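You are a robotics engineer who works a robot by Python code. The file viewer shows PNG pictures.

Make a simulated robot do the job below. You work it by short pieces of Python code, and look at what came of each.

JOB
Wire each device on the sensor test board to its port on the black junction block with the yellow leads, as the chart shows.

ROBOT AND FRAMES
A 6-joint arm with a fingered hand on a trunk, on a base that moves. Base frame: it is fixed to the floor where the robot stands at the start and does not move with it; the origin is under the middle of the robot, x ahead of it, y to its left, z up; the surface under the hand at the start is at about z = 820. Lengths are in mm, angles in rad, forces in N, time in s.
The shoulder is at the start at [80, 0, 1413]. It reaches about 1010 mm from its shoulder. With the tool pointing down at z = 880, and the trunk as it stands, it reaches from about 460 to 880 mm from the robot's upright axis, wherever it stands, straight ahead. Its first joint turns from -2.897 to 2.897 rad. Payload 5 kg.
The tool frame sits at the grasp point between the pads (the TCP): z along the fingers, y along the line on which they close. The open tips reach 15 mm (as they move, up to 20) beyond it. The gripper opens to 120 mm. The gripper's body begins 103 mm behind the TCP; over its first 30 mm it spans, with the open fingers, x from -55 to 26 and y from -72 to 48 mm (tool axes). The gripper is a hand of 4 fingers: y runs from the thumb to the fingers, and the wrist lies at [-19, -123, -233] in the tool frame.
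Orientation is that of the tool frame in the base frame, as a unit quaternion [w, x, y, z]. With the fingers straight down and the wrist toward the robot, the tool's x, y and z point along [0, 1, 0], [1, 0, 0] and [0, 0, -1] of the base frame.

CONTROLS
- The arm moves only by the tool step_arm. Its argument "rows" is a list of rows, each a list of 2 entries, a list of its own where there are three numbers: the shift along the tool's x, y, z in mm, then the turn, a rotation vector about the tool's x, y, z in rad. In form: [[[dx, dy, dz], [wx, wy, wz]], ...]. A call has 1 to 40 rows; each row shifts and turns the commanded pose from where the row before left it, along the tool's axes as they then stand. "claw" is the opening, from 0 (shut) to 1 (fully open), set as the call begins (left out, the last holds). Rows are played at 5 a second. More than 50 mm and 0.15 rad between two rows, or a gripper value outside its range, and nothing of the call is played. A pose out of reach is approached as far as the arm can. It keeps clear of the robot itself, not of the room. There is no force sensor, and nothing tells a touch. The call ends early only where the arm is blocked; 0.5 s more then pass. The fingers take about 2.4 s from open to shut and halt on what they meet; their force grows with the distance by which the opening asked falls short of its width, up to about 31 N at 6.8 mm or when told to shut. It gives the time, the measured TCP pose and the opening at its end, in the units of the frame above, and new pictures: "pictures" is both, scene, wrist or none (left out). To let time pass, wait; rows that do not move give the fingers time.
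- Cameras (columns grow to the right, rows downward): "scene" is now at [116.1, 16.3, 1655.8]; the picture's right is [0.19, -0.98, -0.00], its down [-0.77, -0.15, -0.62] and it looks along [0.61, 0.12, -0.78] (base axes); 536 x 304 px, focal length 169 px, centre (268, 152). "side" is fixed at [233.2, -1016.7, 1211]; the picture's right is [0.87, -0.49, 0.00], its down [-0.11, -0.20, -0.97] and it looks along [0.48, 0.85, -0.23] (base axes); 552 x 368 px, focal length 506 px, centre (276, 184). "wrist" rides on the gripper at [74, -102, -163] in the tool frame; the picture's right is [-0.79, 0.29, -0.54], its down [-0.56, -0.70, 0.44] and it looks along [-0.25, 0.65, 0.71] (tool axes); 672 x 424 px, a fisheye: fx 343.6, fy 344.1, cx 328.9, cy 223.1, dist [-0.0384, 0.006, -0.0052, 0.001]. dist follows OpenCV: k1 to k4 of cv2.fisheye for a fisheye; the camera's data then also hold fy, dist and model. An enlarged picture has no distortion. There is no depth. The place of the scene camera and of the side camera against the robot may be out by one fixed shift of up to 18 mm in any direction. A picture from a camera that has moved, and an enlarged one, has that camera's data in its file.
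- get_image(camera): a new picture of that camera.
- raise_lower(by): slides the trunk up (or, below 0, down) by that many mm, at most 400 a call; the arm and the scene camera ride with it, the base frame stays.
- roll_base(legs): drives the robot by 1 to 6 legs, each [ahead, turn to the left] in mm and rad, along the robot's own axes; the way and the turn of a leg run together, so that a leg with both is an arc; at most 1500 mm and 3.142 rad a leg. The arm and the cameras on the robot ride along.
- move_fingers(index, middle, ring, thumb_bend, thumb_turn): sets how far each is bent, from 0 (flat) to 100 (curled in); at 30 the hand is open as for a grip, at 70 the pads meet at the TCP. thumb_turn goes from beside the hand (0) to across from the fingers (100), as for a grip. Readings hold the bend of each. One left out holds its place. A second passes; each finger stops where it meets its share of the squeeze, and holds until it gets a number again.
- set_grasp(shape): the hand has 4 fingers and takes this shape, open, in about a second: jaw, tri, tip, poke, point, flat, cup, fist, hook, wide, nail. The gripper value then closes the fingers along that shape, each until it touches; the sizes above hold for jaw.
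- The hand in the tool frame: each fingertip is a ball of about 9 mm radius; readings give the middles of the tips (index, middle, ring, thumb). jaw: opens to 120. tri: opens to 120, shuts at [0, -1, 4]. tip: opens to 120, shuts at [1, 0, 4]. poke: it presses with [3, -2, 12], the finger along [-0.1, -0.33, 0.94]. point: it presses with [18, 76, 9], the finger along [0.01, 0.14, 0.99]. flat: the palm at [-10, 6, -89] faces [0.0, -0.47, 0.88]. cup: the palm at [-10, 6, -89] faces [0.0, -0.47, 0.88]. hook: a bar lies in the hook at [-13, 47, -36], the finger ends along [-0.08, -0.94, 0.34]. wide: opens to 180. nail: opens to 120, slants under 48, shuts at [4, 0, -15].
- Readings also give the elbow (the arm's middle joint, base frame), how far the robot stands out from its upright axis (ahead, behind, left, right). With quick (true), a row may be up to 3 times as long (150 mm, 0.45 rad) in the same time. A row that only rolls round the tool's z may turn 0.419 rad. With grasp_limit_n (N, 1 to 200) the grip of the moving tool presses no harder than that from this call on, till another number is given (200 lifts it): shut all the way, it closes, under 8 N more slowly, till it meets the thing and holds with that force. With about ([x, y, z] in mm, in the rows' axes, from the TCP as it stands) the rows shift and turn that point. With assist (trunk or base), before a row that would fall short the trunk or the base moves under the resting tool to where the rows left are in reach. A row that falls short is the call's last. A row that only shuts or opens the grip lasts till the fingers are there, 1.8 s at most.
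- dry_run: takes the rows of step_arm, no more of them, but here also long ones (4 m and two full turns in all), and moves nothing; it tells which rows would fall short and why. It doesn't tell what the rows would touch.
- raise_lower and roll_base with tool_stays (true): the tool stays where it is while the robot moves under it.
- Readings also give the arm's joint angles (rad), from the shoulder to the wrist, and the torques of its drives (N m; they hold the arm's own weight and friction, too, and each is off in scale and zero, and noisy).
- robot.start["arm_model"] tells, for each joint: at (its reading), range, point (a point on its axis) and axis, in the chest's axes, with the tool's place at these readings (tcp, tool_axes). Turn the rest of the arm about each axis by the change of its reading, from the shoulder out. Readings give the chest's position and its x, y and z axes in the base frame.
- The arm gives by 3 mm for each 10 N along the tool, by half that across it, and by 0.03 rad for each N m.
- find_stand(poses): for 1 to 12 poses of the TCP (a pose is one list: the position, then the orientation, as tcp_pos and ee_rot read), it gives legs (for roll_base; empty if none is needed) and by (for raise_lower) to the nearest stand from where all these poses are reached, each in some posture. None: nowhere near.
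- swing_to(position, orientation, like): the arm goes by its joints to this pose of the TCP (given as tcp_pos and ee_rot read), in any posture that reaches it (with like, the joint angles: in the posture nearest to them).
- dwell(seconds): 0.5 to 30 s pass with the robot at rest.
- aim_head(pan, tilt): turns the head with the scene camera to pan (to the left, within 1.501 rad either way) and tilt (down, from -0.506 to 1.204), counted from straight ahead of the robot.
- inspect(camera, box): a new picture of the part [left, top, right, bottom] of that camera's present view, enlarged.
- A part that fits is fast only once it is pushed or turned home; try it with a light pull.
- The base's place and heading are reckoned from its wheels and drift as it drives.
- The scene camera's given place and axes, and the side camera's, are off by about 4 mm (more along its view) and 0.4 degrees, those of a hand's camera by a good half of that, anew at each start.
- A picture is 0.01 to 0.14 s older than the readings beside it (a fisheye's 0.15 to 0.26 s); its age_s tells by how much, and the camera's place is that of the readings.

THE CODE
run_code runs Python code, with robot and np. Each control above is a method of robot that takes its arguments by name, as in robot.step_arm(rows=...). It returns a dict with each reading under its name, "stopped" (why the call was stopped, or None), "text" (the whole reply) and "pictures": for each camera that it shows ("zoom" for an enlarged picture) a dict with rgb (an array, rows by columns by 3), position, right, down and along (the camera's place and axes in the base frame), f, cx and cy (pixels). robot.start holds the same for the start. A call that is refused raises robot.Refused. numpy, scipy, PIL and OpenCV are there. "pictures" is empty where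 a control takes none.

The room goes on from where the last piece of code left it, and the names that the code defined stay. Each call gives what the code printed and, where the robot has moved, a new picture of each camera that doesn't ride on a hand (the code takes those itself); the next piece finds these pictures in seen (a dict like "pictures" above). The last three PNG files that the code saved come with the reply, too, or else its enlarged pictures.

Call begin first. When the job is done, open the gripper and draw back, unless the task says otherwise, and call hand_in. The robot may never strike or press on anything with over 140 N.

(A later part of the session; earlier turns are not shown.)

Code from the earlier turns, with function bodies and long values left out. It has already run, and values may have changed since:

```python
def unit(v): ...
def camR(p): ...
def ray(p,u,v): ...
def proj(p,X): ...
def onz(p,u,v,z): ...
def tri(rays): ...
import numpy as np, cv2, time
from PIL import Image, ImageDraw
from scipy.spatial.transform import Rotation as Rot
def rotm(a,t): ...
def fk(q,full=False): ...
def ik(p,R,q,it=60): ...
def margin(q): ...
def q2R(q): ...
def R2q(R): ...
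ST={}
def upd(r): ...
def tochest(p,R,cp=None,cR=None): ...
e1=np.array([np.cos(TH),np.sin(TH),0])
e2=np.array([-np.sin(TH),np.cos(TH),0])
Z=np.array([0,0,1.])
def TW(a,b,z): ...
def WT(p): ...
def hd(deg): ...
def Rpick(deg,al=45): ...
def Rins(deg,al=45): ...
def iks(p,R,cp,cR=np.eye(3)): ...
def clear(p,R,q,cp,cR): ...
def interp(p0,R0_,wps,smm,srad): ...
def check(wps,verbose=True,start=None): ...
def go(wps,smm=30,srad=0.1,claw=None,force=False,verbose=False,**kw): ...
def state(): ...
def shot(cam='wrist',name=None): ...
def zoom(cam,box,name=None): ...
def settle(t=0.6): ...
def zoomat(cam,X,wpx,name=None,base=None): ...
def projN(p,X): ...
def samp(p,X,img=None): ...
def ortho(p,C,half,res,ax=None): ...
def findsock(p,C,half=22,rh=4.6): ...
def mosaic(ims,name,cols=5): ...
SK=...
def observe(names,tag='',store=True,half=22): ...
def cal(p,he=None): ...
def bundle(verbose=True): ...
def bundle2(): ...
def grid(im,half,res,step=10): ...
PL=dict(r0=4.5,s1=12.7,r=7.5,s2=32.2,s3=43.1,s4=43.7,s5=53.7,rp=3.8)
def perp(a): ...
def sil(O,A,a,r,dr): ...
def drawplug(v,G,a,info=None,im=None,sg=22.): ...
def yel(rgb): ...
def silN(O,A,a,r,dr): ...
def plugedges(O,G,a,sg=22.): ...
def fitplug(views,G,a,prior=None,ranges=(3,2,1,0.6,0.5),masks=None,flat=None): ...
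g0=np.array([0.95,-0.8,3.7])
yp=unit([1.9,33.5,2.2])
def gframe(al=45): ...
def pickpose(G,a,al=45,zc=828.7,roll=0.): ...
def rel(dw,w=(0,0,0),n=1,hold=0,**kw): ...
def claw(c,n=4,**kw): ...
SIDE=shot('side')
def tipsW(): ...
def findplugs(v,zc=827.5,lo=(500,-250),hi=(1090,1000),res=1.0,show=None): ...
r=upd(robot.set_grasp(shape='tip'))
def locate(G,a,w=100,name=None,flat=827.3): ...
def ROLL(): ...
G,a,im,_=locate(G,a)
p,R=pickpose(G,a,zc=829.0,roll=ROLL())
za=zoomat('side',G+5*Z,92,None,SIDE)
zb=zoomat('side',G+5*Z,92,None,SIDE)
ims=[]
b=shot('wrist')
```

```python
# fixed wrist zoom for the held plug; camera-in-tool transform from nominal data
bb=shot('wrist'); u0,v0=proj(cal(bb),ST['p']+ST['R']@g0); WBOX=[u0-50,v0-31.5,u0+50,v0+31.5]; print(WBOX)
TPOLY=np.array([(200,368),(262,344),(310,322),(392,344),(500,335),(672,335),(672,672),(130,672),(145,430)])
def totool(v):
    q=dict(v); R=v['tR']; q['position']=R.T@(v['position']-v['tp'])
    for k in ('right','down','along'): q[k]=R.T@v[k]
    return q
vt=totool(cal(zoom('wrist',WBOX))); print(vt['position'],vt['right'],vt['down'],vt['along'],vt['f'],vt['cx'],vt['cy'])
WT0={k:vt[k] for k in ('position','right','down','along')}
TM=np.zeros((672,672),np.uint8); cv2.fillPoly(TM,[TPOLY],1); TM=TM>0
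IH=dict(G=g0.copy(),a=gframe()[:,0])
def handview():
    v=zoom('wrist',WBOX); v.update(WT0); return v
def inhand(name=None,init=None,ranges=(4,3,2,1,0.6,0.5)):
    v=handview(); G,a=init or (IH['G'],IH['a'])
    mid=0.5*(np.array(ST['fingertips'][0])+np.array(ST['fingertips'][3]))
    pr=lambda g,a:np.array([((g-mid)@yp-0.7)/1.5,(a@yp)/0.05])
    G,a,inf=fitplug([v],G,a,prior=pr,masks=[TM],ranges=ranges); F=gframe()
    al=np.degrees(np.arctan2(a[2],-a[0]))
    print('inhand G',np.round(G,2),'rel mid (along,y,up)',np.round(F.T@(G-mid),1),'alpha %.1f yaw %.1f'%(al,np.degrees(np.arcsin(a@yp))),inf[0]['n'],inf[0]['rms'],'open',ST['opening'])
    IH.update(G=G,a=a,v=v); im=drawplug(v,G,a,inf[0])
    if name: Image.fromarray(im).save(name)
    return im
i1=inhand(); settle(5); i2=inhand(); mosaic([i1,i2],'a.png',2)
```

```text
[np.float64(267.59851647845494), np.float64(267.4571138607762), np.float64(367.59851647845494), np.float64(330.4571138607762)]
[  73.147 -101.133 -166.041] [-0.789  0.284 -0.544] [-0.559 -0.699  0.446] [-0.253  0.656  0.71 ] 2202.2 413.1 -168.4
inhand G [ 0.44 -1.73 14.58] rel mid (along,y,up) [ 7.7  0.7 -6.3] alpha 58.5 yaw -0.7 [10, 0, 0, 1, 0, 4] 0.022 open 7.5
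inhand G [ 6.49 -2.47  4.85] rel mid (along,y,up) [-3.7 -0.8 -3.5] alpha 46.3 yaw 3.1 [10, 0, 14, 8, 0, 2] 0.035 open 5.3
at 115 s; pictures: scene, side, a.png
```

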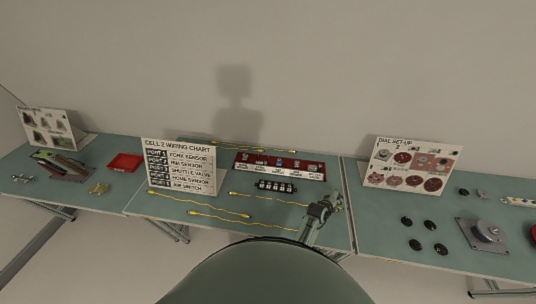

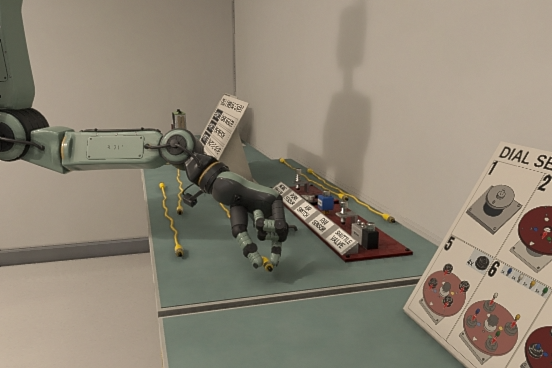

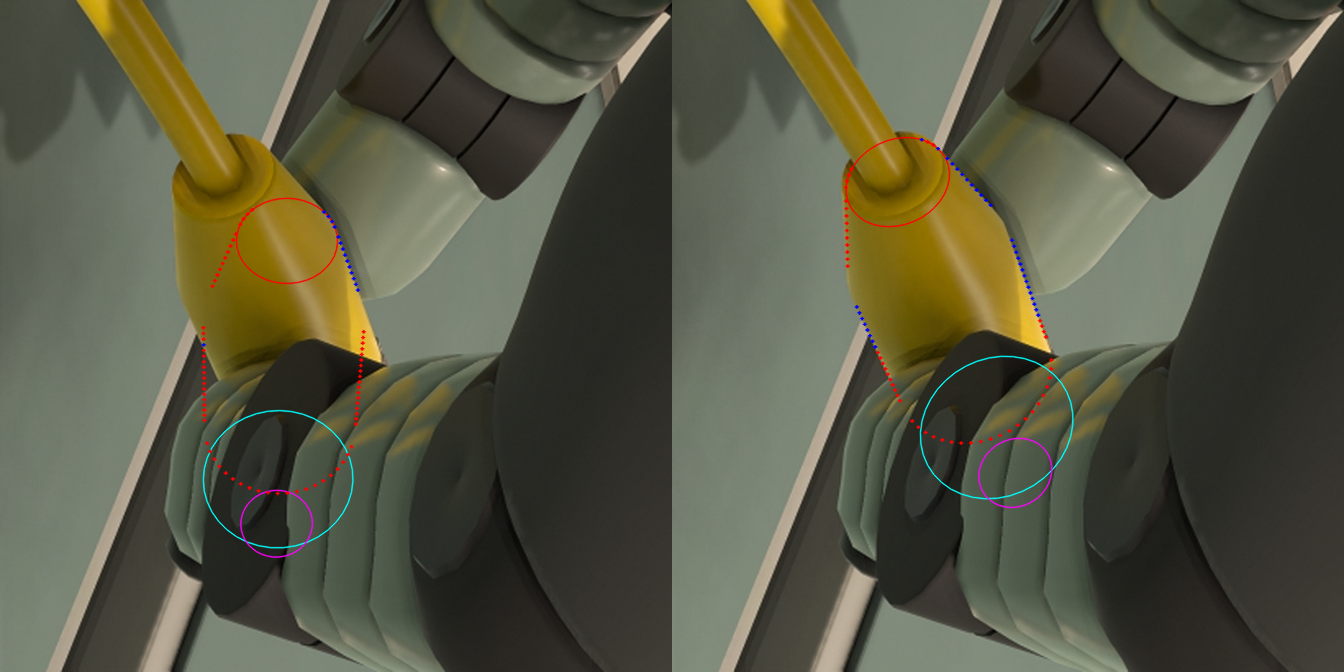

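```python
ims=[]
for k in range(3):
    settle(6); ims.append(inhand(ranges=(1.5,1,0.6,0.5))); print(ST['fingertips'])
mosaic(ims,'a.png',3); zoomat('side',G+15*Z,92,'b.png',SIDE);
```

```text
inhand G [ 6.14 -2.2   5.61] rel mid (along,y,up) [-3.  -0.5 -3.7] alpha 44.1 yaw 0.6 [10, 10, 17, 10, 0, 8] 0.019 open 5.3
[[2.3, 13.4, 5.8], [-11.0, -4.1, -63.8], [-33.0, -6.9, -72.2], [0.6, -16.2, 4.4]]
inhand G [ 6.09 -2.16  5.71] rel mid (along,y,up) [-2.8 -0.5 -3.8] alpha 44.0 yaw 0.5 [10, 10, 17, 10, 0, 8] 0.018 open 5.3
[[2.3, 13.4, 5.8], [-11.0, -4.1, -63.8], [-33.0, -6.9, -72.2], [0.6, -16.2, 4.4]]
inhand G [ 6.14 -2.18  5.63] rel mid (along,y,up) [-2.9 -0.5 -3.7] alpha 44.1 yaw 0.6 [10, 10, 17, 10, 0, 8] 0.019 open 5.3
[[2.3, 13.4, 5.8], [-11.0, -4.1, -63.8], [-33.0, -6.9, -72.2], [0.6, -16.2, 4.4]]
at 133 s; pictures: scene, side, b.png
```

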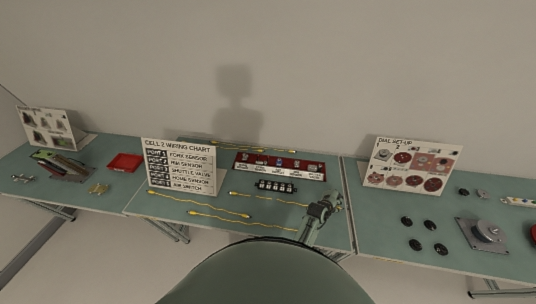

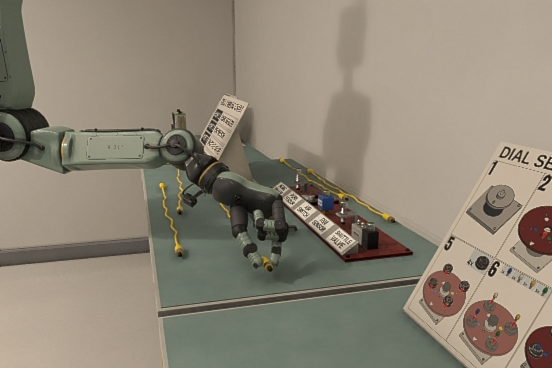

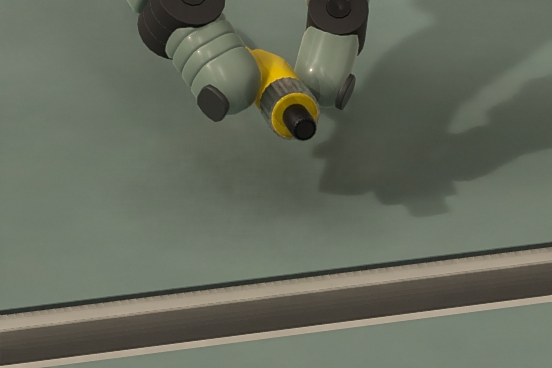

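```python
R1=ST['R'].copy()
go((TW(665,-60,1020),R1),smm=12); settle(1); i1=inhand(ranges=(2,1.5,1,0.6,0.5)); zoom('side',[120,100,400,300],'a.png')
Image.fromarray(i1).save('b.png'); state()
```

```text
inhand G [ 5.99 -2.05  6.15] rel mid (along,y,up) [-2.5 -0.3 -4. ] alpha 40.9 yaw 0.8 [10, 10, 18, 9, 0, 6] 0.018 open 5.2
t 137.3 TCP(table) [ 664.4  -57.9 1018.7] open 5.2 q [ 0.216 -0.063  2.145 -0.466 -1.211 -0.522] chest z 1471.1 tips [2.3, 13.4, 5.8] [0.6, -16.2, 4.4]
at 137 s; pictures: scene, side, a.png, b.png
```

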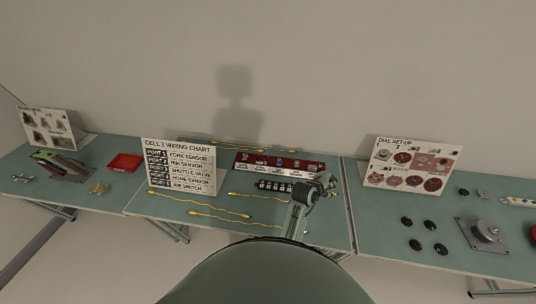

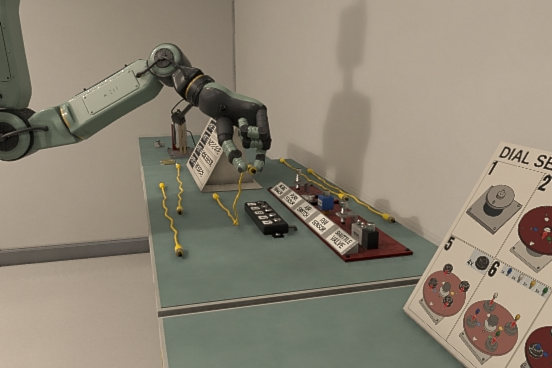

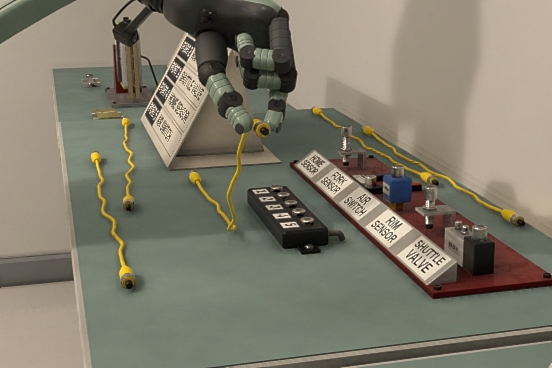

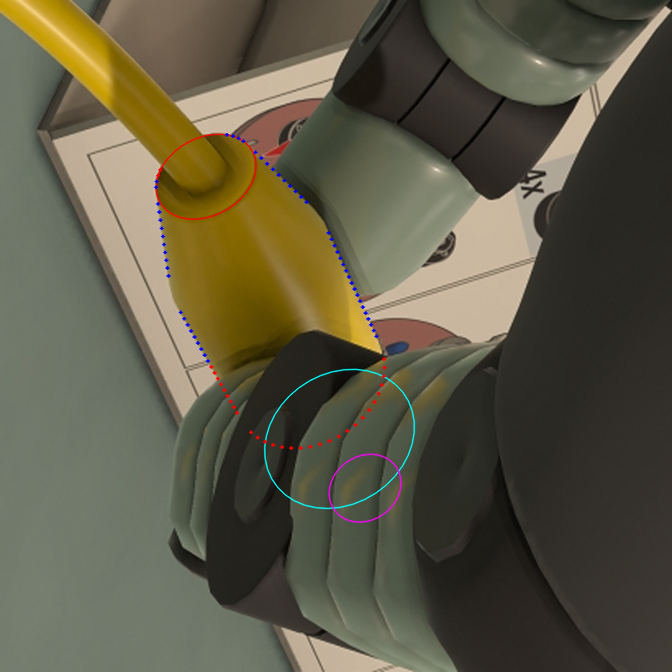

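```python
def Rup(h,a=None):
    a=IH['a'] if a is None else a; y=unit(yp-a*(yp@a)); Ft=np.array([a,y,np.cross(a,y)]).T
    yw=-np.cross(Z,hd(h)); Fw=np.array([-Z,yw,np.cross(-Z,yw)]).T
    return Fw@Ft.T
def tipT(): return IH['G']+IH['a']*(PL['s5']-22.)
def tipW(): return ST['p']+ST['R']@tipT()
Rm=Rup(90)
go((TW(700,60,1040),Rm),smm=12,srad=0.05,verbose=True); settle(1); i1=inhand(ranges=(3,2,1.5,1,0.6,0.5)); zoom('side',[120,60,400,260],'a.png')
Image.fromarray(i1).save('b.png'); state()
```

```text
check: err 0.000 jump 0.08 |q6|min 1.28 margin [2.18 1.11 0.38 1.87 0.31 2.48] q [ 0.68  0.2   1.78  0.99 -1.65 -0.04] {}
inhand G [ 6.04 -2.16  6.21] rel mid (along,y,up) [-2.5 -0.7 -4.2] alpha 38.7 yaw 1.3 [10, 10, 16, 8, 0, 8] 0.03 open 5.2
t 145.4 TCP(table) [ 699.5   58.3 1039.7] open 5.2 q [ 0.684  0.197  1.782  0.988 -1.649 -0.033] chest z 1471.1 tips [2.3, 13.4, 5.8] [0.4, -15.7, 4.2]
at 146 s; pictures: scene, side, a.png, b.png
```

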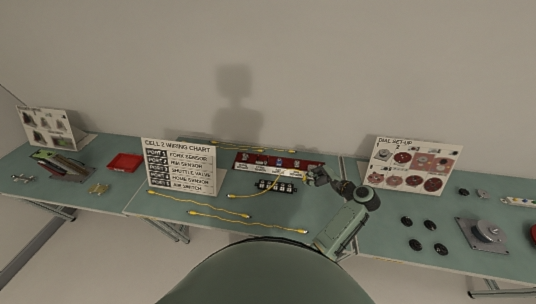

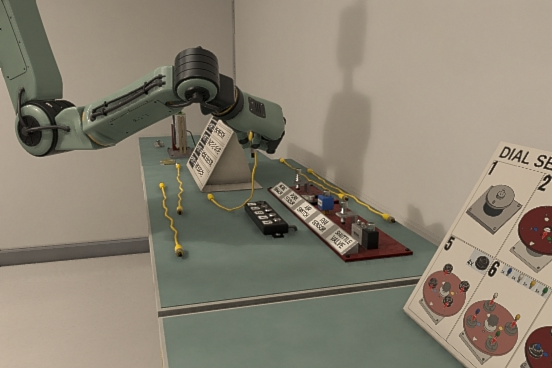

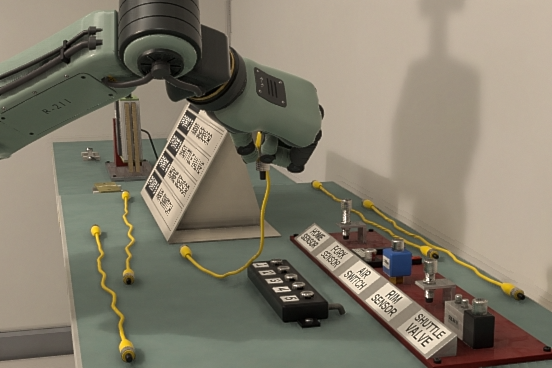

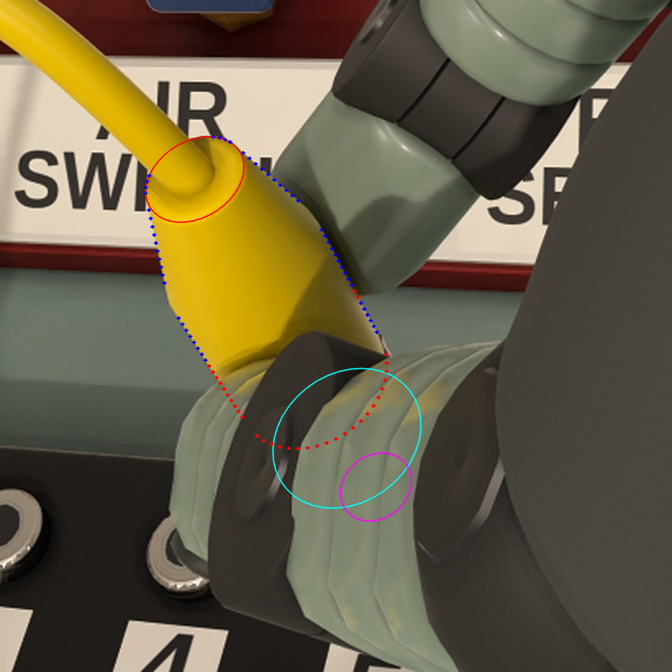

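```python
def above(n,h,dz): 
    R=Rup(h); return SK[n]+dz*Z-R@tipT(),R
p,R=above('fork',70,45)
r=upd(robot.raise_lower(by=-100,tool_stays=True)); state()
go([(p+90*Z,R),(p,R)],smm=12,srad=0.05,verbose=True); settle(1); i1=inhand(ranges=(3,2,1.5,1,0.6,0.5)); state()
SCN=shot('scene'); zs=zoomat('scene',SK['fork']+30*Z,88,None,SCN); zd=zoomat('side',SK['fork']+30*Z,92,None,SIDE)
mosaic([cv2.resize(z['rgb'],None,fx=1.5,fy=1.5,interpolation=cv2.INTER_CUBIC) for z in (zs,zd)],'a.png',2); shot('wrist','b.png');
```

```text
t 148.3 TCP(table) [ 699.5   58.8 1040.3] open 5.2 q [ 0.682  0.302  1.958  1.025 -1.799  0.206] chest z 1373.6 tips [2.3, 13.4, 5.8] [0.4, -15.7, 4.2]
check: err 0.000 jump 0.05 |q6|min 0.92 margin [2.22 1.43 0.6  1.87 0.25 2.25] q [ 0.02  0.33  1.53  0.44 -0.92  0.64] {'board': (19, 'ringD')}
inhand G [ 5.92 -2.36  6.78] rel mid (along,y,up) [-2.  -0.8 -4.6] alpha 31.4 yaw 1.1 [10, 10, 17, 6, 0, 4] 0.034 open 4.8
t 156.5 TCP(table) [917.4 278.8 928.6] open 4.8 q [ 0.019  0.333  1.534  0.447 -0.929  0.639] chest z 1373.7 tips [2.3, 13.4, 5.8] [0.4, -15.7, 4.2]
at 156 s; pictures: scene, side, a.png, b.png
```

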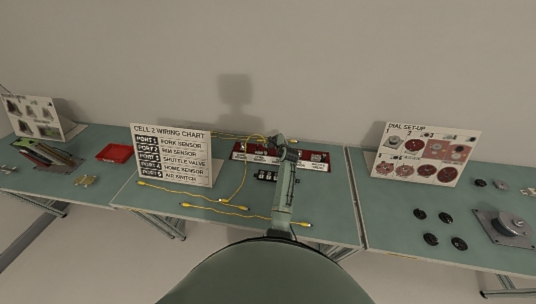

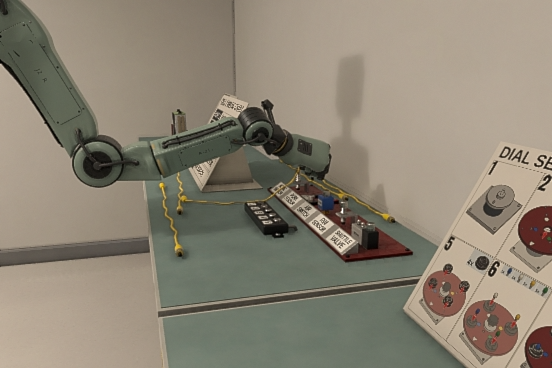

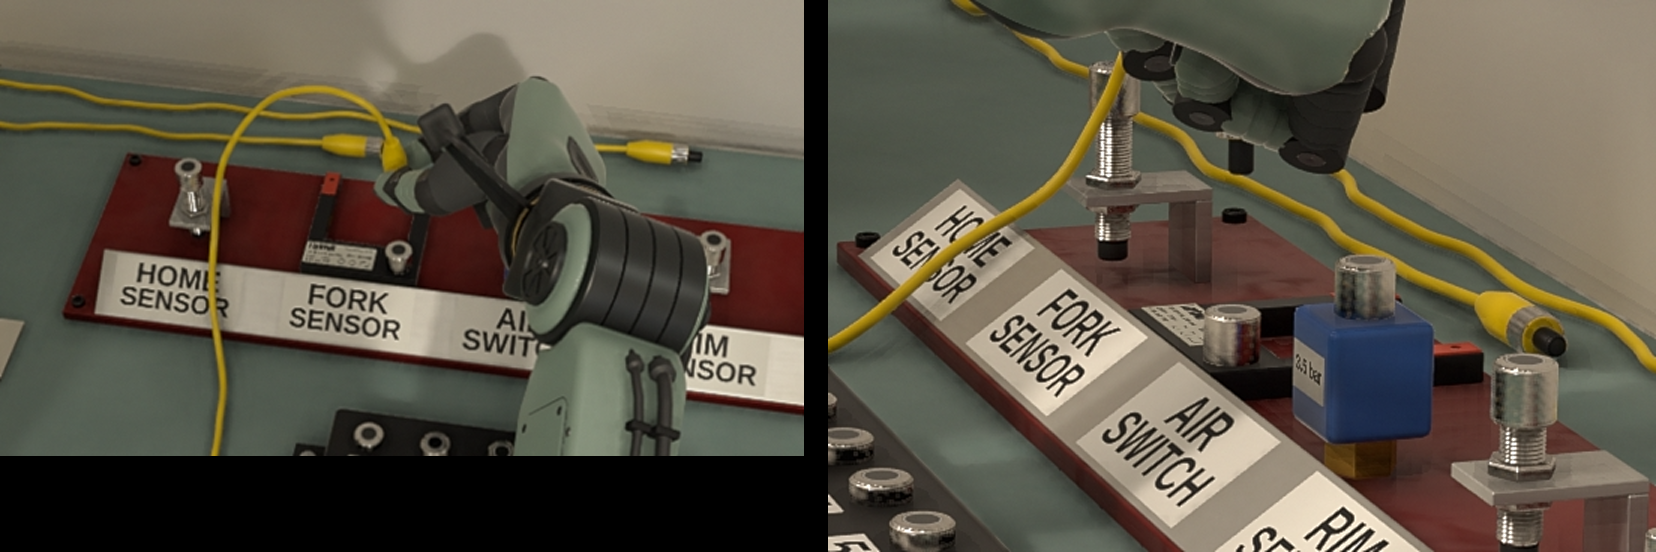

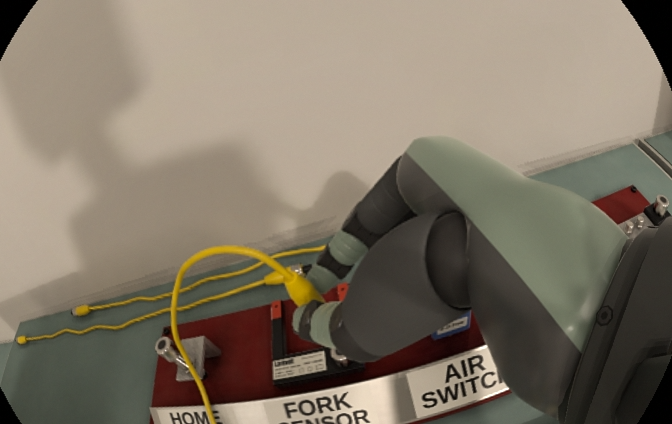

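```python
p,R=above('home',45,40)
go([(ST['p']+40*Z,ST['R']),(p+25*Z-40*e2,R)],smm=10,srad=0.04,verbose=True); settle(1); i1=inhand(ranges=(3,2,1.5,1,0.6,0.5)); state()
ims=[];SO={}
for n in SK:
    z=zoomat('side',SK[n],92,None,SIDE); SO[n]=z; u=proj(z,SK[n]); 
    x0,y0=int(u[0])-70,int(u[1])-50; im=cv2.resize(z['rgb'][y0:y0+100,x0:x0+140],None,fx=2.5,fy=2.5,interpolation=cv2.INTER_CUBIC); z['crop']=(x0,y0)
    cv2.putText(im,n,(3,15),0,0.6,(0,255,0),1); ims.append(im)
mosaic(ims,'a.png',4); shot('wrist','b.png');
```

```text
check: err 0.000 jump 0.17 |q6|min 0.91 margin [2.51 1.46 0.88 2.43 0.99 1.35] q [-0.36  0.33  1.66 -0.4  -0.93  1.65] {'board': (39, 'ringD')}
inhand G [ 5.69 -2.12  6.99] rel mid (along,y,up) [-1.1  0.1 -5.6] alpha 26.4 yaw -2.5 [10, 10, 17, 6, 0, 8] 0.034 open 8.6
t 161.1 TCP(table) [921.9 377.4 994. ] open 8.6 q [-0.354  0.326  1.669 -0.391 -0.939  1.644] chest z 1373.7 tips [1.5, 12.4, 5.1] [0.5, -15.9, 2.5]
at 161 s; pictures: scene, side, a.png, b.png
```

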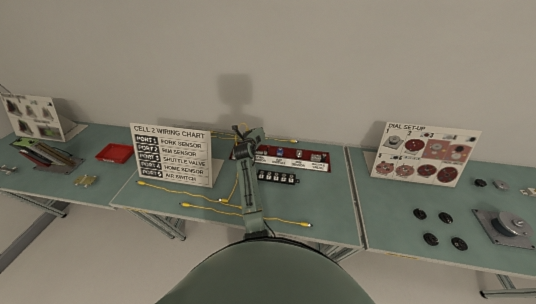

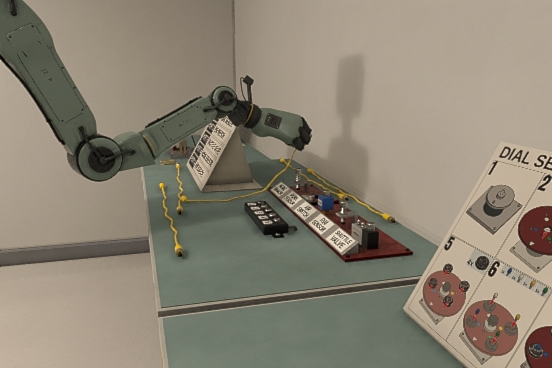

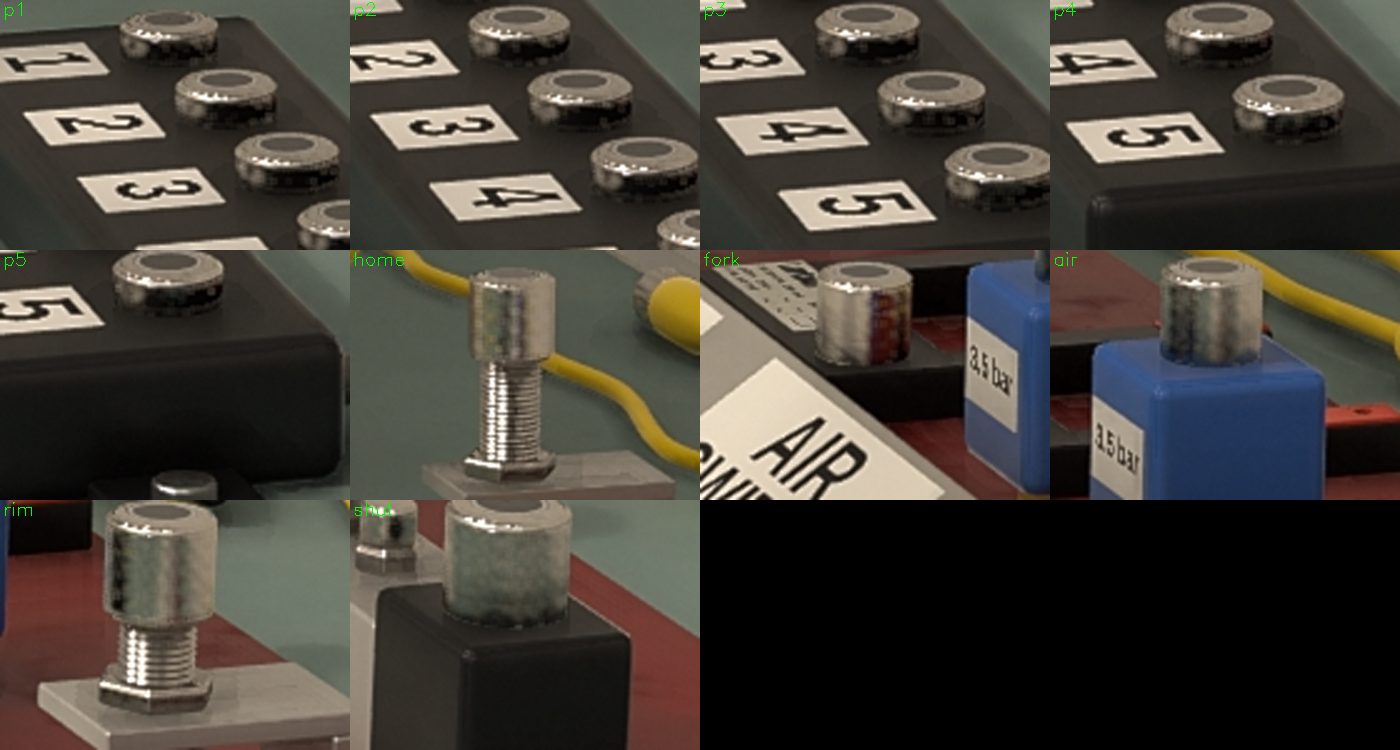

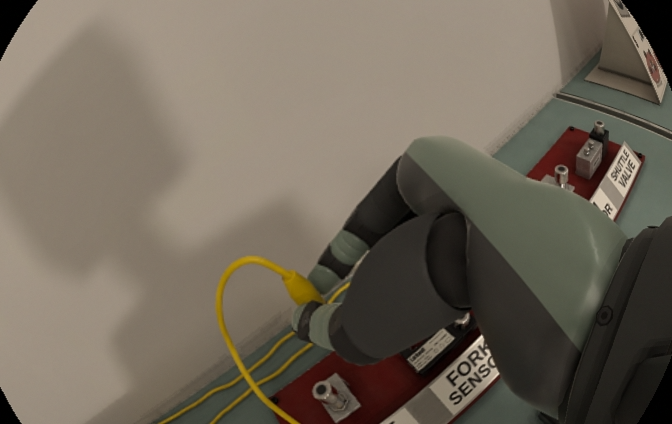

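```python
def Rflat(ddeg,a=None,roll=-4):
    a=IH['a'] if a is None else a; y=unit(yp-a*(yp@a)); Ft=np.array([a,y,np.cross(a,y)]).T
    d=hd(ddeg); return Rot.from_rotvec(d*np.radians(roll)).as_matrix()@np.array([d,np.cross(Z,d),Z]).T@Ft.T
Rf=Rflat(-90)
go([(TW(800,200,1020),Rins(80,80)),(TW(690,20,960),Rf),(TW(670,-60,870),Rf)],smm=20,srad=0.08,verbose=True); settle(1); i1=inhand('a.png',ranges=(4,3,2,1.5,1,0.6,0.5)); state()
```

```text
check: err 0.000 jump 0.14 |q6|min 0.98 margin [2.45 1.14 0.33 2.54 0.24 1.49] q [ 0.41 -0.02  2.06 -0.06 -1.26 -0.61] {'table': (36, 'idx')}
inhand G [ 5.7  -1.88  7.35] rel mid (along,y,up) [-1.  -0.4 -4.9] alpha 27.5 yaw -2.0 [10, 10, 18, 7, 0, 8] 0.031 open 7.2
t 169.1 TCP(table) [670.9 -60.5 871.5] open 7.2 q [ 0.407 -0.017  2.063 -0.066 -1.258 -0.602] chest z 1373.7 tips [1.5, 12.4, 5.1] [1.6, -14.5, 4.1]
at 169 s; pictures: scene, side, a.png
```

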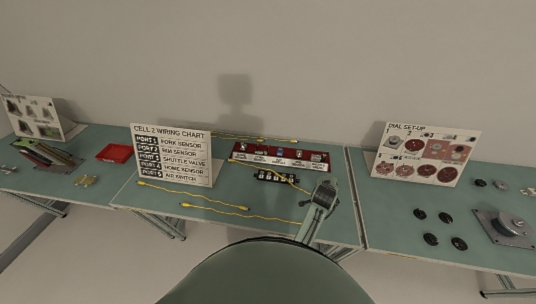

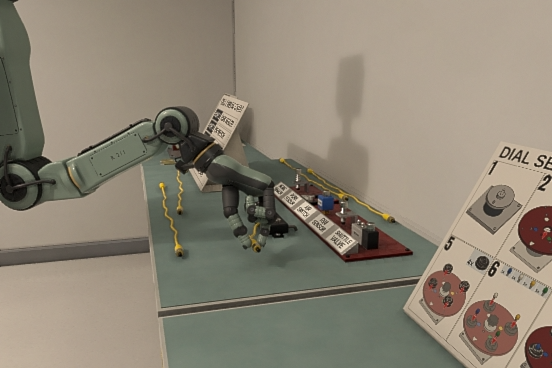

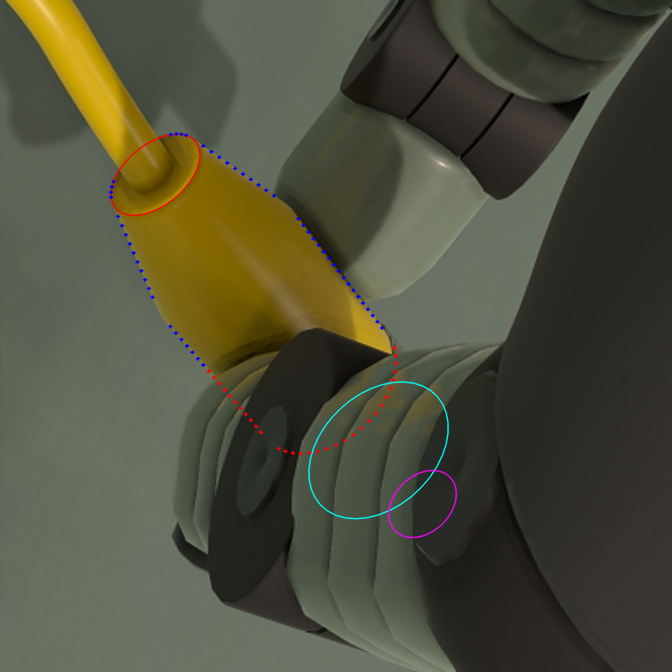

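```python
zoom('scene',[200,125,330,225],'a.png'); shot('wrist','b.png'); zoom('side',[170,150,330,280],'c.png');
```

```text
at 169 s; pictures: a.png, b.png, c.png
```

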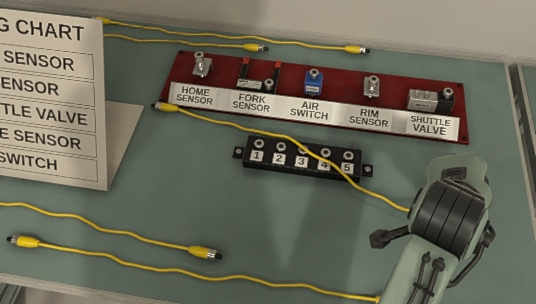

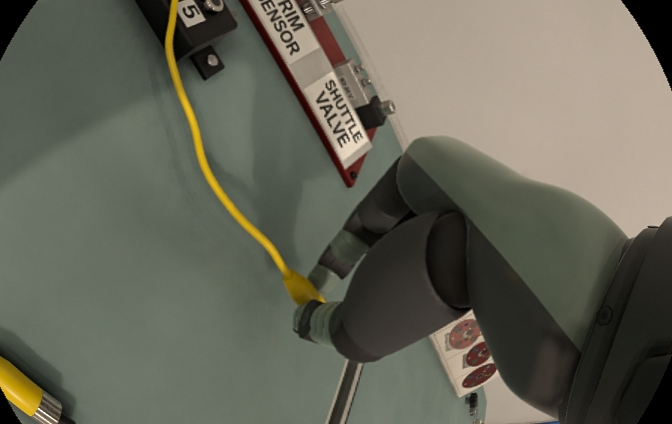

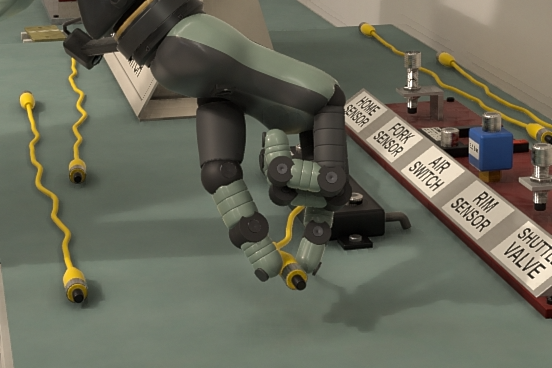

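```python
Gw=ST['p']+ST['R']@IH['G']; rel((834-Gw[2])*Z,n=4); settle(0.5); inhand(ranges=(2,1,0.6,0.5))
ims=[]
for F in (8,10,13,16):
    claw(0.0,n=5,grasp_limit_n=F); settle(2); print(F,ST['fingertips'][0],ST['fingertips'][3]); ims.append(inhand(ranges=(2,1.5,1,0.6,0.5)))
mosaic([cv2.resize(i,None,fx=.6,fy=.6) for i in ims],'a.png',4)
```

```text
inhand G [ 5.85 -2.03  7.05] rel mid (along,y,up) [-1.3 -0.6 -4.8] alpha 28.6 yaw -1.9 [10, 10, 17, 7, 0, 8] 0.027 open 7.2
8 [2.2, 12.6, 5.9] [0.2, -15.3, 3.2]
inhand G [ 5.78 -1.9   7.67] rel mid (along,y,up) [-1.  -0.1 -5.5] alpha 29.5 yaw -1.2 [10, 10, 18, 7, 0, 8] 0.025 open 4.1
10 [2.2, 12.6, 5.9] [0.2, -15.3, 3.2]
inhand G [ 5.9  -1.77  7.6 ] rel mid (along,y,up) [-1.2  0.  -5.5] alpha 29.6 yaw -1.8 [10, 10, 18, 7, 0, 8] 0.023 open 4.2
13 [2.1, 12.8, 5.1] [-0.7, -14.9, 2.4]
inhand G [ 6.   -1.86  6.88] rel mid (along,y,up) [-1.5 -0.3 -6. ] alpha 29.8 yaw -1.8 [10, 10, 18, 7, 0, 8] 0.026 open 7.6
16 [3.4, 11.6, 5.3] [0.9, -13.9, 3.4]
inhand G [ 6.66 -1.9   6.67] rel mid (along,y,up) [-1.5 -0.3 -4.9] alpha 30.2 yaw -1.4 [10, 10, 18, 8, 0, 8] 0.022 open 8.0
at 183 s; pictures: scene, side, a.png
```

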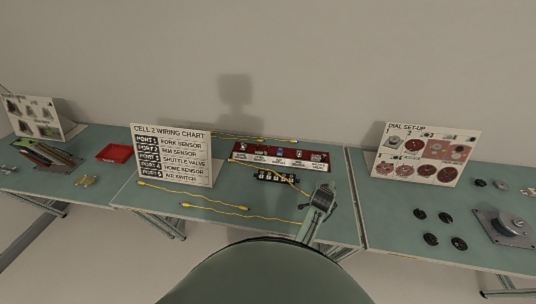

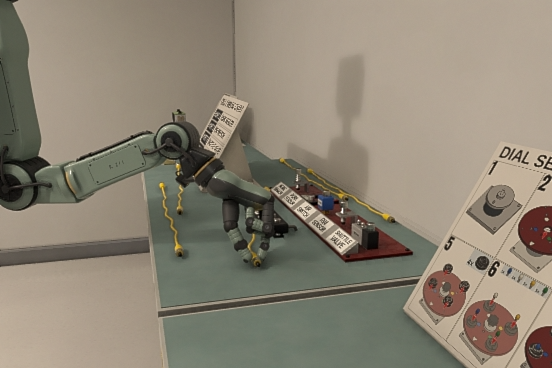

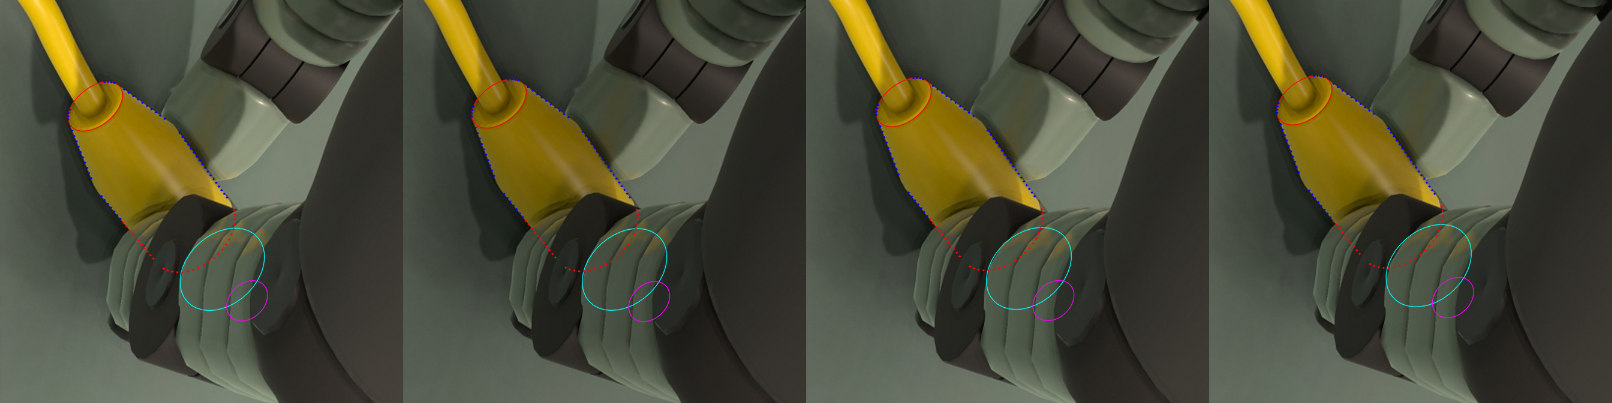

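```python
settle(6); inhand(ranges=(2,1.5,1,0.6,0.5))
for F in (20,24):
    claw(0.0,n=5,grasp_limit_n=F); settle(3); print(F,ST['fingertips'][0],ST['fingertips'][3]); ims.append(inhand(ranges=(2,1.5,1,0.6,0.5)))
mosaic([cv2.resize(i,None,fx=.6,fy=.6) for i in ims[-2:]],'a.png',4)
```

```text
inhand G [ 6.62 -1.85  6.75] rel mid (along,y,up) [-1.5 -0.3 -4.9] alpha 30.2 yaw -1.4 [10, 10, 18, 8, 0, 8] 0.022 open 8.0
20 [1.6, 12.3, 6.4] [0.6, -14.2, 2.9]
inhand G [ 6.23 -1.88  7.42] rel mid (along,y,up) [-1.7 -0.5 -5.6] alpha 29.9 yaw -2.2 [10, 10, 18, 8, 0, 8] 0.032 open 5.7
24 [2.1, 12.5, 4.6] [0.6, -14.2, 2.9]
inhand G [ 6.26 -1.67  7.14] rel mid (along,y,up) [-1.1 -0.3 -5.9] alpha 30.2 yaw -2.0 [10, 10, 18, 8, 0, 8] 0.04 open 7.0
at 197 s; pictures: scene, side, a.png
```

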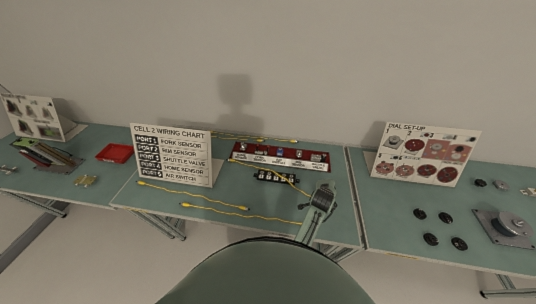

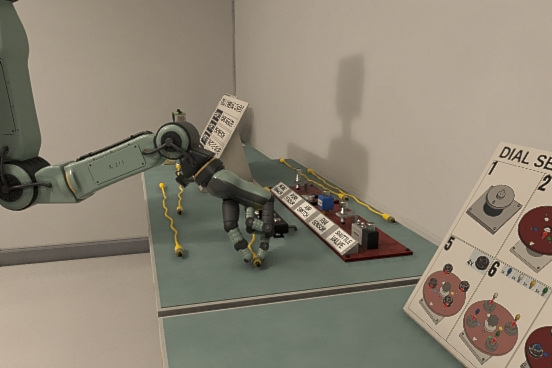

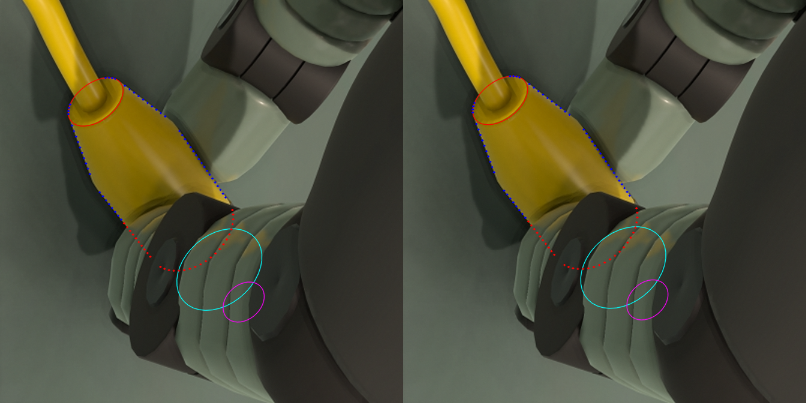

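```python
claw(0.0,n=2,grasp_limit_n=16)
Ra=ST['R'].copy()
def tiltup(R,ddeg,deg): return Rot.from_rotvec(-np.cross(Z,hd(ddeg))*np.radians(deg)).as_matrix()@R
for cz in (1373,1470,1550):
  cp=ST['cp'].copy(); cp[2]=cz; q,e=ik(*tochest(ST['p'],ST['R'],cp),ST['q'])
  for t in (30,60):
    print(cz,t); check([(TW(680,20,1050),tiltup(Ra,-90,t/2)),(TW(660,230,1270),tiltup(Ra,-90,t)),(TW(620,270,1300),tiltup(Ra,-90,t))],start=(ST['p'],ST['R'],q,cp))
```

```text
1373 30
check: err 0.000 jump 0.06 |q6|min 1.21 margin [ 2.04  1.12  0.15  1.3  -0.02  1.94] q [-0.82  0.78  2.25 -1.56 -2.02 -1.06] {'table': (26, 'idx')}
1373 60
check: err 0.000 jump 0.06 |q6|min 1.20 margin [1.97 1.11 0.24 1.12 0.3  1.9 ] q [-0.9   0.55  2.15 -1.74 -1.71 -1.1 ] {'table': (26, 'idx')}
1470 30
check: err 0.000 jump 0.05 |q6|min 0.93 margin [ 2.04  1.06  0.24  1.42 -0.    2.2 ] q [-0.82  0.53  2.26 -1.45 -2.01 -0.8 ] {'table': (26, 'idx')}
1470 60
check: err 0.000 jump 0.07 |q6|min 0.91 margin [1.97 1.05 0.39 1.16 0.26 2.16] q [-0.9   0.35  2.08 -1.7  -1.75 -0.84] {'table': (26, 'idx')}
1550 30
check: err 0.000 jump 0.07 |q6|min 0.69 margin [2.04 1.04 0.34 1.52 0.04 2.44] q [-0.82  0.34  2.22 -1.35 -1.97 -0.56] {'table': (26, 'idx')}
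1550 60
check: err 0.000 jump 0.09 |q6|min 0.68 margin [1.97 1.03 0.56 1.21 0.23 2.39] q [-0.9   0.23  1.98 -1.66 -1.77 -0.62] {'table': (26, 'idx')}
at 198 s; pictures: scene, side
```

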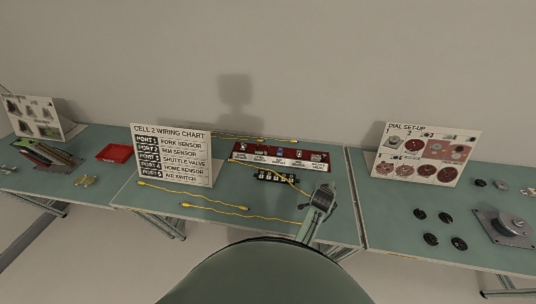

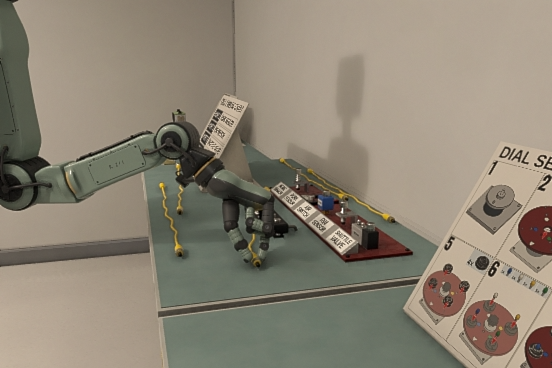

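```python
rel(-7*Z,n=3); settle(0.5); Gw=ST['p']+ST['R']@IH['G']; aw=ST['R']@IH['a']; print(WT(Gw),WT(aw))
claw(0.28,n=6,grasp_limit_n=6); rel(30*Z,n=4); settle(0.5)
r=upd(robot.raise_lower(by=100,tool_stays=True)); settle(0.5); state()
G,a,im,_=locate(np.r_[Gw[:2],827.3],unit([aw[0],aw[1],0]),name='a.png')
p,R=pickpose(G,a,al=55,zc=829.5,roll=-4); check([(p+20*Z,R),(p,R)])
```

```text
[669.54  -56.994 828.886] [ 0.004 -0.998 -0.059]
t 206.5 TCP(table) [671.  -60.  866.4] open 35.1 q [ 0.408 -0.07   1.803 -0.077 -0.946 -0.579] chest z 1474.2 tips [0.2, 25.8, 4.9] [-0.4, -26.4, 3.7]
plug [658.5 -53.9 827.4] dir -128.0 [0, 1, 2, 0, 2, 0] 0.05
check: err 0.000 jump 0.14 |q6|min 0.95 margin [2.51 1.09 0.78 1.74 0.6  2.47] q [-0.01  0.21  1.17 -1.13 -1.38  0.53] {'table': (0, 'idx'), 'block': (29, 'cam')}
at 207 s; pictures: scene, side, a.png
```

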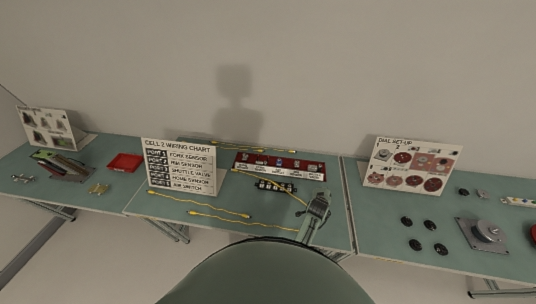

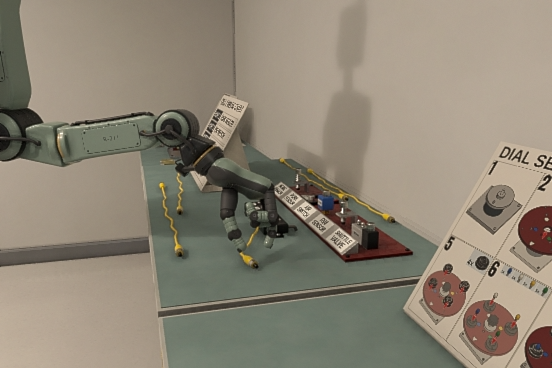

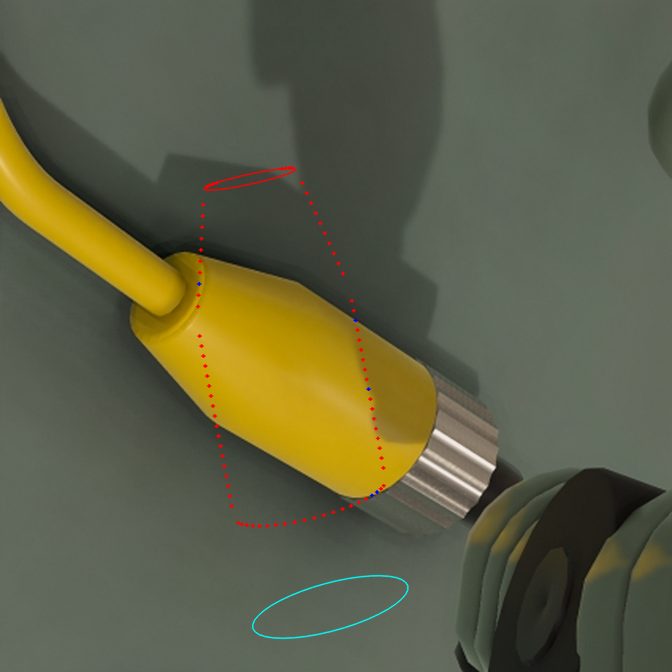

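```python
def coarse(v,cands,rmm=20,mask=None,flat=None):
    G0=cands[0][0]; ppm=v['f']/np.linalg.norm(G0-v['position']); s=min(1.,2.0/ppm)
    Y=np.clip((yel(v['rgb'])-0.12)/0.25,0,1).astype(np.float32); 
    if mask is not None: Y[mask]=0.5
    Y=cv2.GaussianBlur(cv2.resize(Y,None,fx=s,fy=s,interpolation=cv2.INTER_AREA),(0,0),0.8); R_=int(rmm*ppm*s); pad=R_+150
    Yp=np.pad(Y,pad,constant_values=0.3); best=(-1e9,)
    for G,a in cands:
        P,T,I,K=plugedges(v['position'],G,a); uv=projN(v,P); t=projN(v,P+T*.1)-uv; t/=np.linalg.norm(t,axis=1)[:,None]
        n=np.c_[-t[:,1],t[:,0]]; n*=np.sign(((uv-projN(v,I))*n).sum(1))[:,None]; acc=np.zeros((2*R_+1,2*R_+1),np.float32)
        for sg in (1,-1):
            for x,y in np.round((uv-sg*n*1.0*ppm+0.5)*s-0.5).astype(int)+pad:
                if R_<=x<Yp.shape[1]-R_ and R_<=y<Yp.shape[0]-R_: acc+=sg*Yp[y-R_:y+R_+1,x-R_:x+R_+1]
        if acc.max()>best[0]:
            iy,ix=np.unravel_index(acc.argmax(),acc.shape); best=(acc.max(),G,a,np.array([ix-R_,iy-R_])/s)
    sc,G,a,sh=best; o,d=ray(v,*(proj(v,G)+sh))
    return (o+d*(flat-o[2])/d[2] if flat is not None else o+d*np.linalg.norm(G-o)),a,sc
def locate(G,a,w=110,name=None,flat=827.5,span=40,rmm=25):
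    b=cal(shot('wrist')); G=np.array([G[0],G[1],flat]); 
    for it in range(2):
        v=cal(zoomat('wrist',G,w,None,b)); G0=G
        G,a,sc=coarse(v,[(G,rotm(Z,np.radians(t))@a) for t in np.arange(-span,span+1,4)],rmm,flat=flat)
        if np.linalg.norm(G-G0)<6: break
    G,a,inf=fitplug([v],G,a,flat=flat,ranges=(2,1.5,1,0.6,0.5)); print('plug',np.round(WT(G),1),'dir %.1f'%np.degrees(np.arctan2(a@e2,a@e1)),'sc %.0f'%sc,inf[0]['n'],inf[0]['rms'])
    im=drawplug(v,G,a,inf[0])
    if name: Image.fromarray(im).save(name)
    return G,a,im,inf[0]
def avec(al,yaw=0.):
    return unit(gframe(al)[:,0]*np.cos(np.radians(yaw))+yp*np.sin(np.radians(yaw)))
def inhand(name=None,al=None,span=14,quiet=False):
    v=handview(); G,a=IH['G'],IH['a']; al=np.degrees(np.arctan2(a[2],-a[0])) if al is None else al
    G,a,sc=coarse(v,[(G,avec(al+t,y)) for t in np.arange(-span,span+1,2) for y in (-4,0,4)],6,mask=TM)
    pr=lambda g,a:np.array([((g-g0)@yp+1.0)/1.5,(a@yp)/0.06])
    G,a,inf=fitplug([v],G,a,prior=pr,masks=[TM],ranges=(1.5,1,1,0.6,0.5))
    al=np.degrees(np.arctan2(a[2],-a[0])); F=gframe(al)
    if not quiet: print('inhand G',np.round(G,2),'rel g0 (along,y,up)',np.round(F.T@(G-g0),1),'alpha %.1f yaw %.1f'%(al,np.degrees(np.arcsin(a@yp))),inf[0]['n'],inf[0]['rms'],'open',ST['opening'])
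    IH.update(G=G,a=a,v=v,al=al,n=inf[0]['n']); im=drawplug(v,G,a,inf[0])
    if name: Image.fromarray(im).save(name)
    return im
G,a,im,_=locate(TW(662,-57,827),hd(-95),name='a.png')
p,R=pickpose(G,a,al=55,zc=829.5,roll=-4); check([(p+20*Z,R),(p,R)]);
```

```text
plug [660.9 -55.8 827.8] dir -77.7 sc 79 [10, 10, 18, 18, 21, 8] 0.04
check: err 0.000 jump 0.12 |q6|min 0.44 margin [2.48 0.94 0.77 2.16 1.13 2.41] q [ 0.26 -0.2   1.63 -0.7  -0.44 -0.36] {'table': (0, 'idx'), 'block': (58, 'idxK')}
at 207 s; pictures: a.png
```

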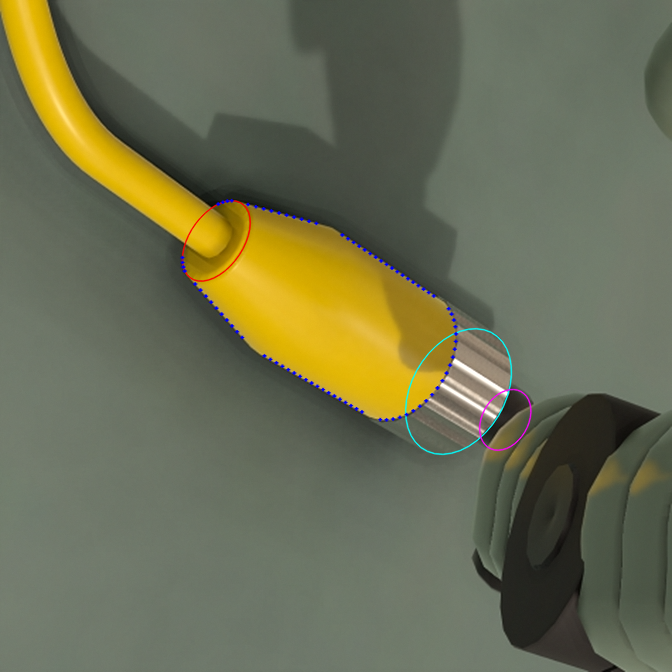

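```python
def pick(G,a,al=55,zc=828.8,F=15,ds=0.0,op=0.26,hover=20,flat=827.5,pre=None,roll=None):
    sg=1 if al<90 else -1; roll=-4*sg if roll is None else roll
    p,R=pickpose(G+ds*a,a,al=al,zc=zc,roll=roll)
    go((pre or [])+[(p+hover*Z,R)],claw=op,grasp_limit_n=6); settle(0.6)
    G,a,im,inf=locate(G,a,span=12,rmm=10,flat=flat)
    if sum(inf['n'])<45: Image.fromarray(im).save('a.png'); raise RuntimeError('poor plug fit')
    p,R=pickpose(G+ds*a,a,al=al,zc=zc,roll=roll); w=Rot.from_matrix(R@ST['R'].T).as_rotvec()
    rel(p-ST['p']+6*Z,w=w,n=4); settle(0.5); rel(-6*Z+(p-ST['p'])*[1,1,0]*0.5,n=3); settle(0.5); print('down',np.round(tipsW(),1).tolist(),ST['joint torques'])
    claw(0.0,n=12,grasp_limit_n=6); settle(0.5)
    rel(12*Z,n=5); settle(0.5); IH.update(G=g0+gframe(al)@np.array([-ds,-1,-3]),a=avec(al)); i1=inhand(al=al,span=6)
    claw(0.0,n=5,grasp_limit_n=F); settle(1); i2=inhand(span=4)
    return [im,i1,i2]
ims=pick(G,a); mosaic([cv2.resize(i,None,fx=.7,fy=.7) for i in ims],'a.png',3); zoomat('side',ST['p'],92,'b.png',SIDE);
```

```text
plug [661.  -53.3 827.6] dir -76.9 sc 79 [10, 10, 18, 18, 21, 8] 0.034
down [[686.5, -47.9, 829.3], [636.6, -58.6, 829.6]] [-0.05, 7.39, 1.0, 9.42, -0.19, 1.71, -0.03]
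inhand G [ 3.47 -3.9   6.21] rel g0 (along,y,up) [ 0.6 -2.8 -3.8] alpha 54.4 yaw 0.5 [10, 10, 7, 8, 0, 8] 0.023 open 10.0
inhand G [ 3.46 -3.94  6.03] rel g0 (along,y,up) [ 0.5 -2.8 -3.6] alpha 54.4 yaw 1.4 [10, 10, 8, 8, 0, 8] 0.018 open 9.7
at 220 s; pictures: scene, side, a.png, b.png
```

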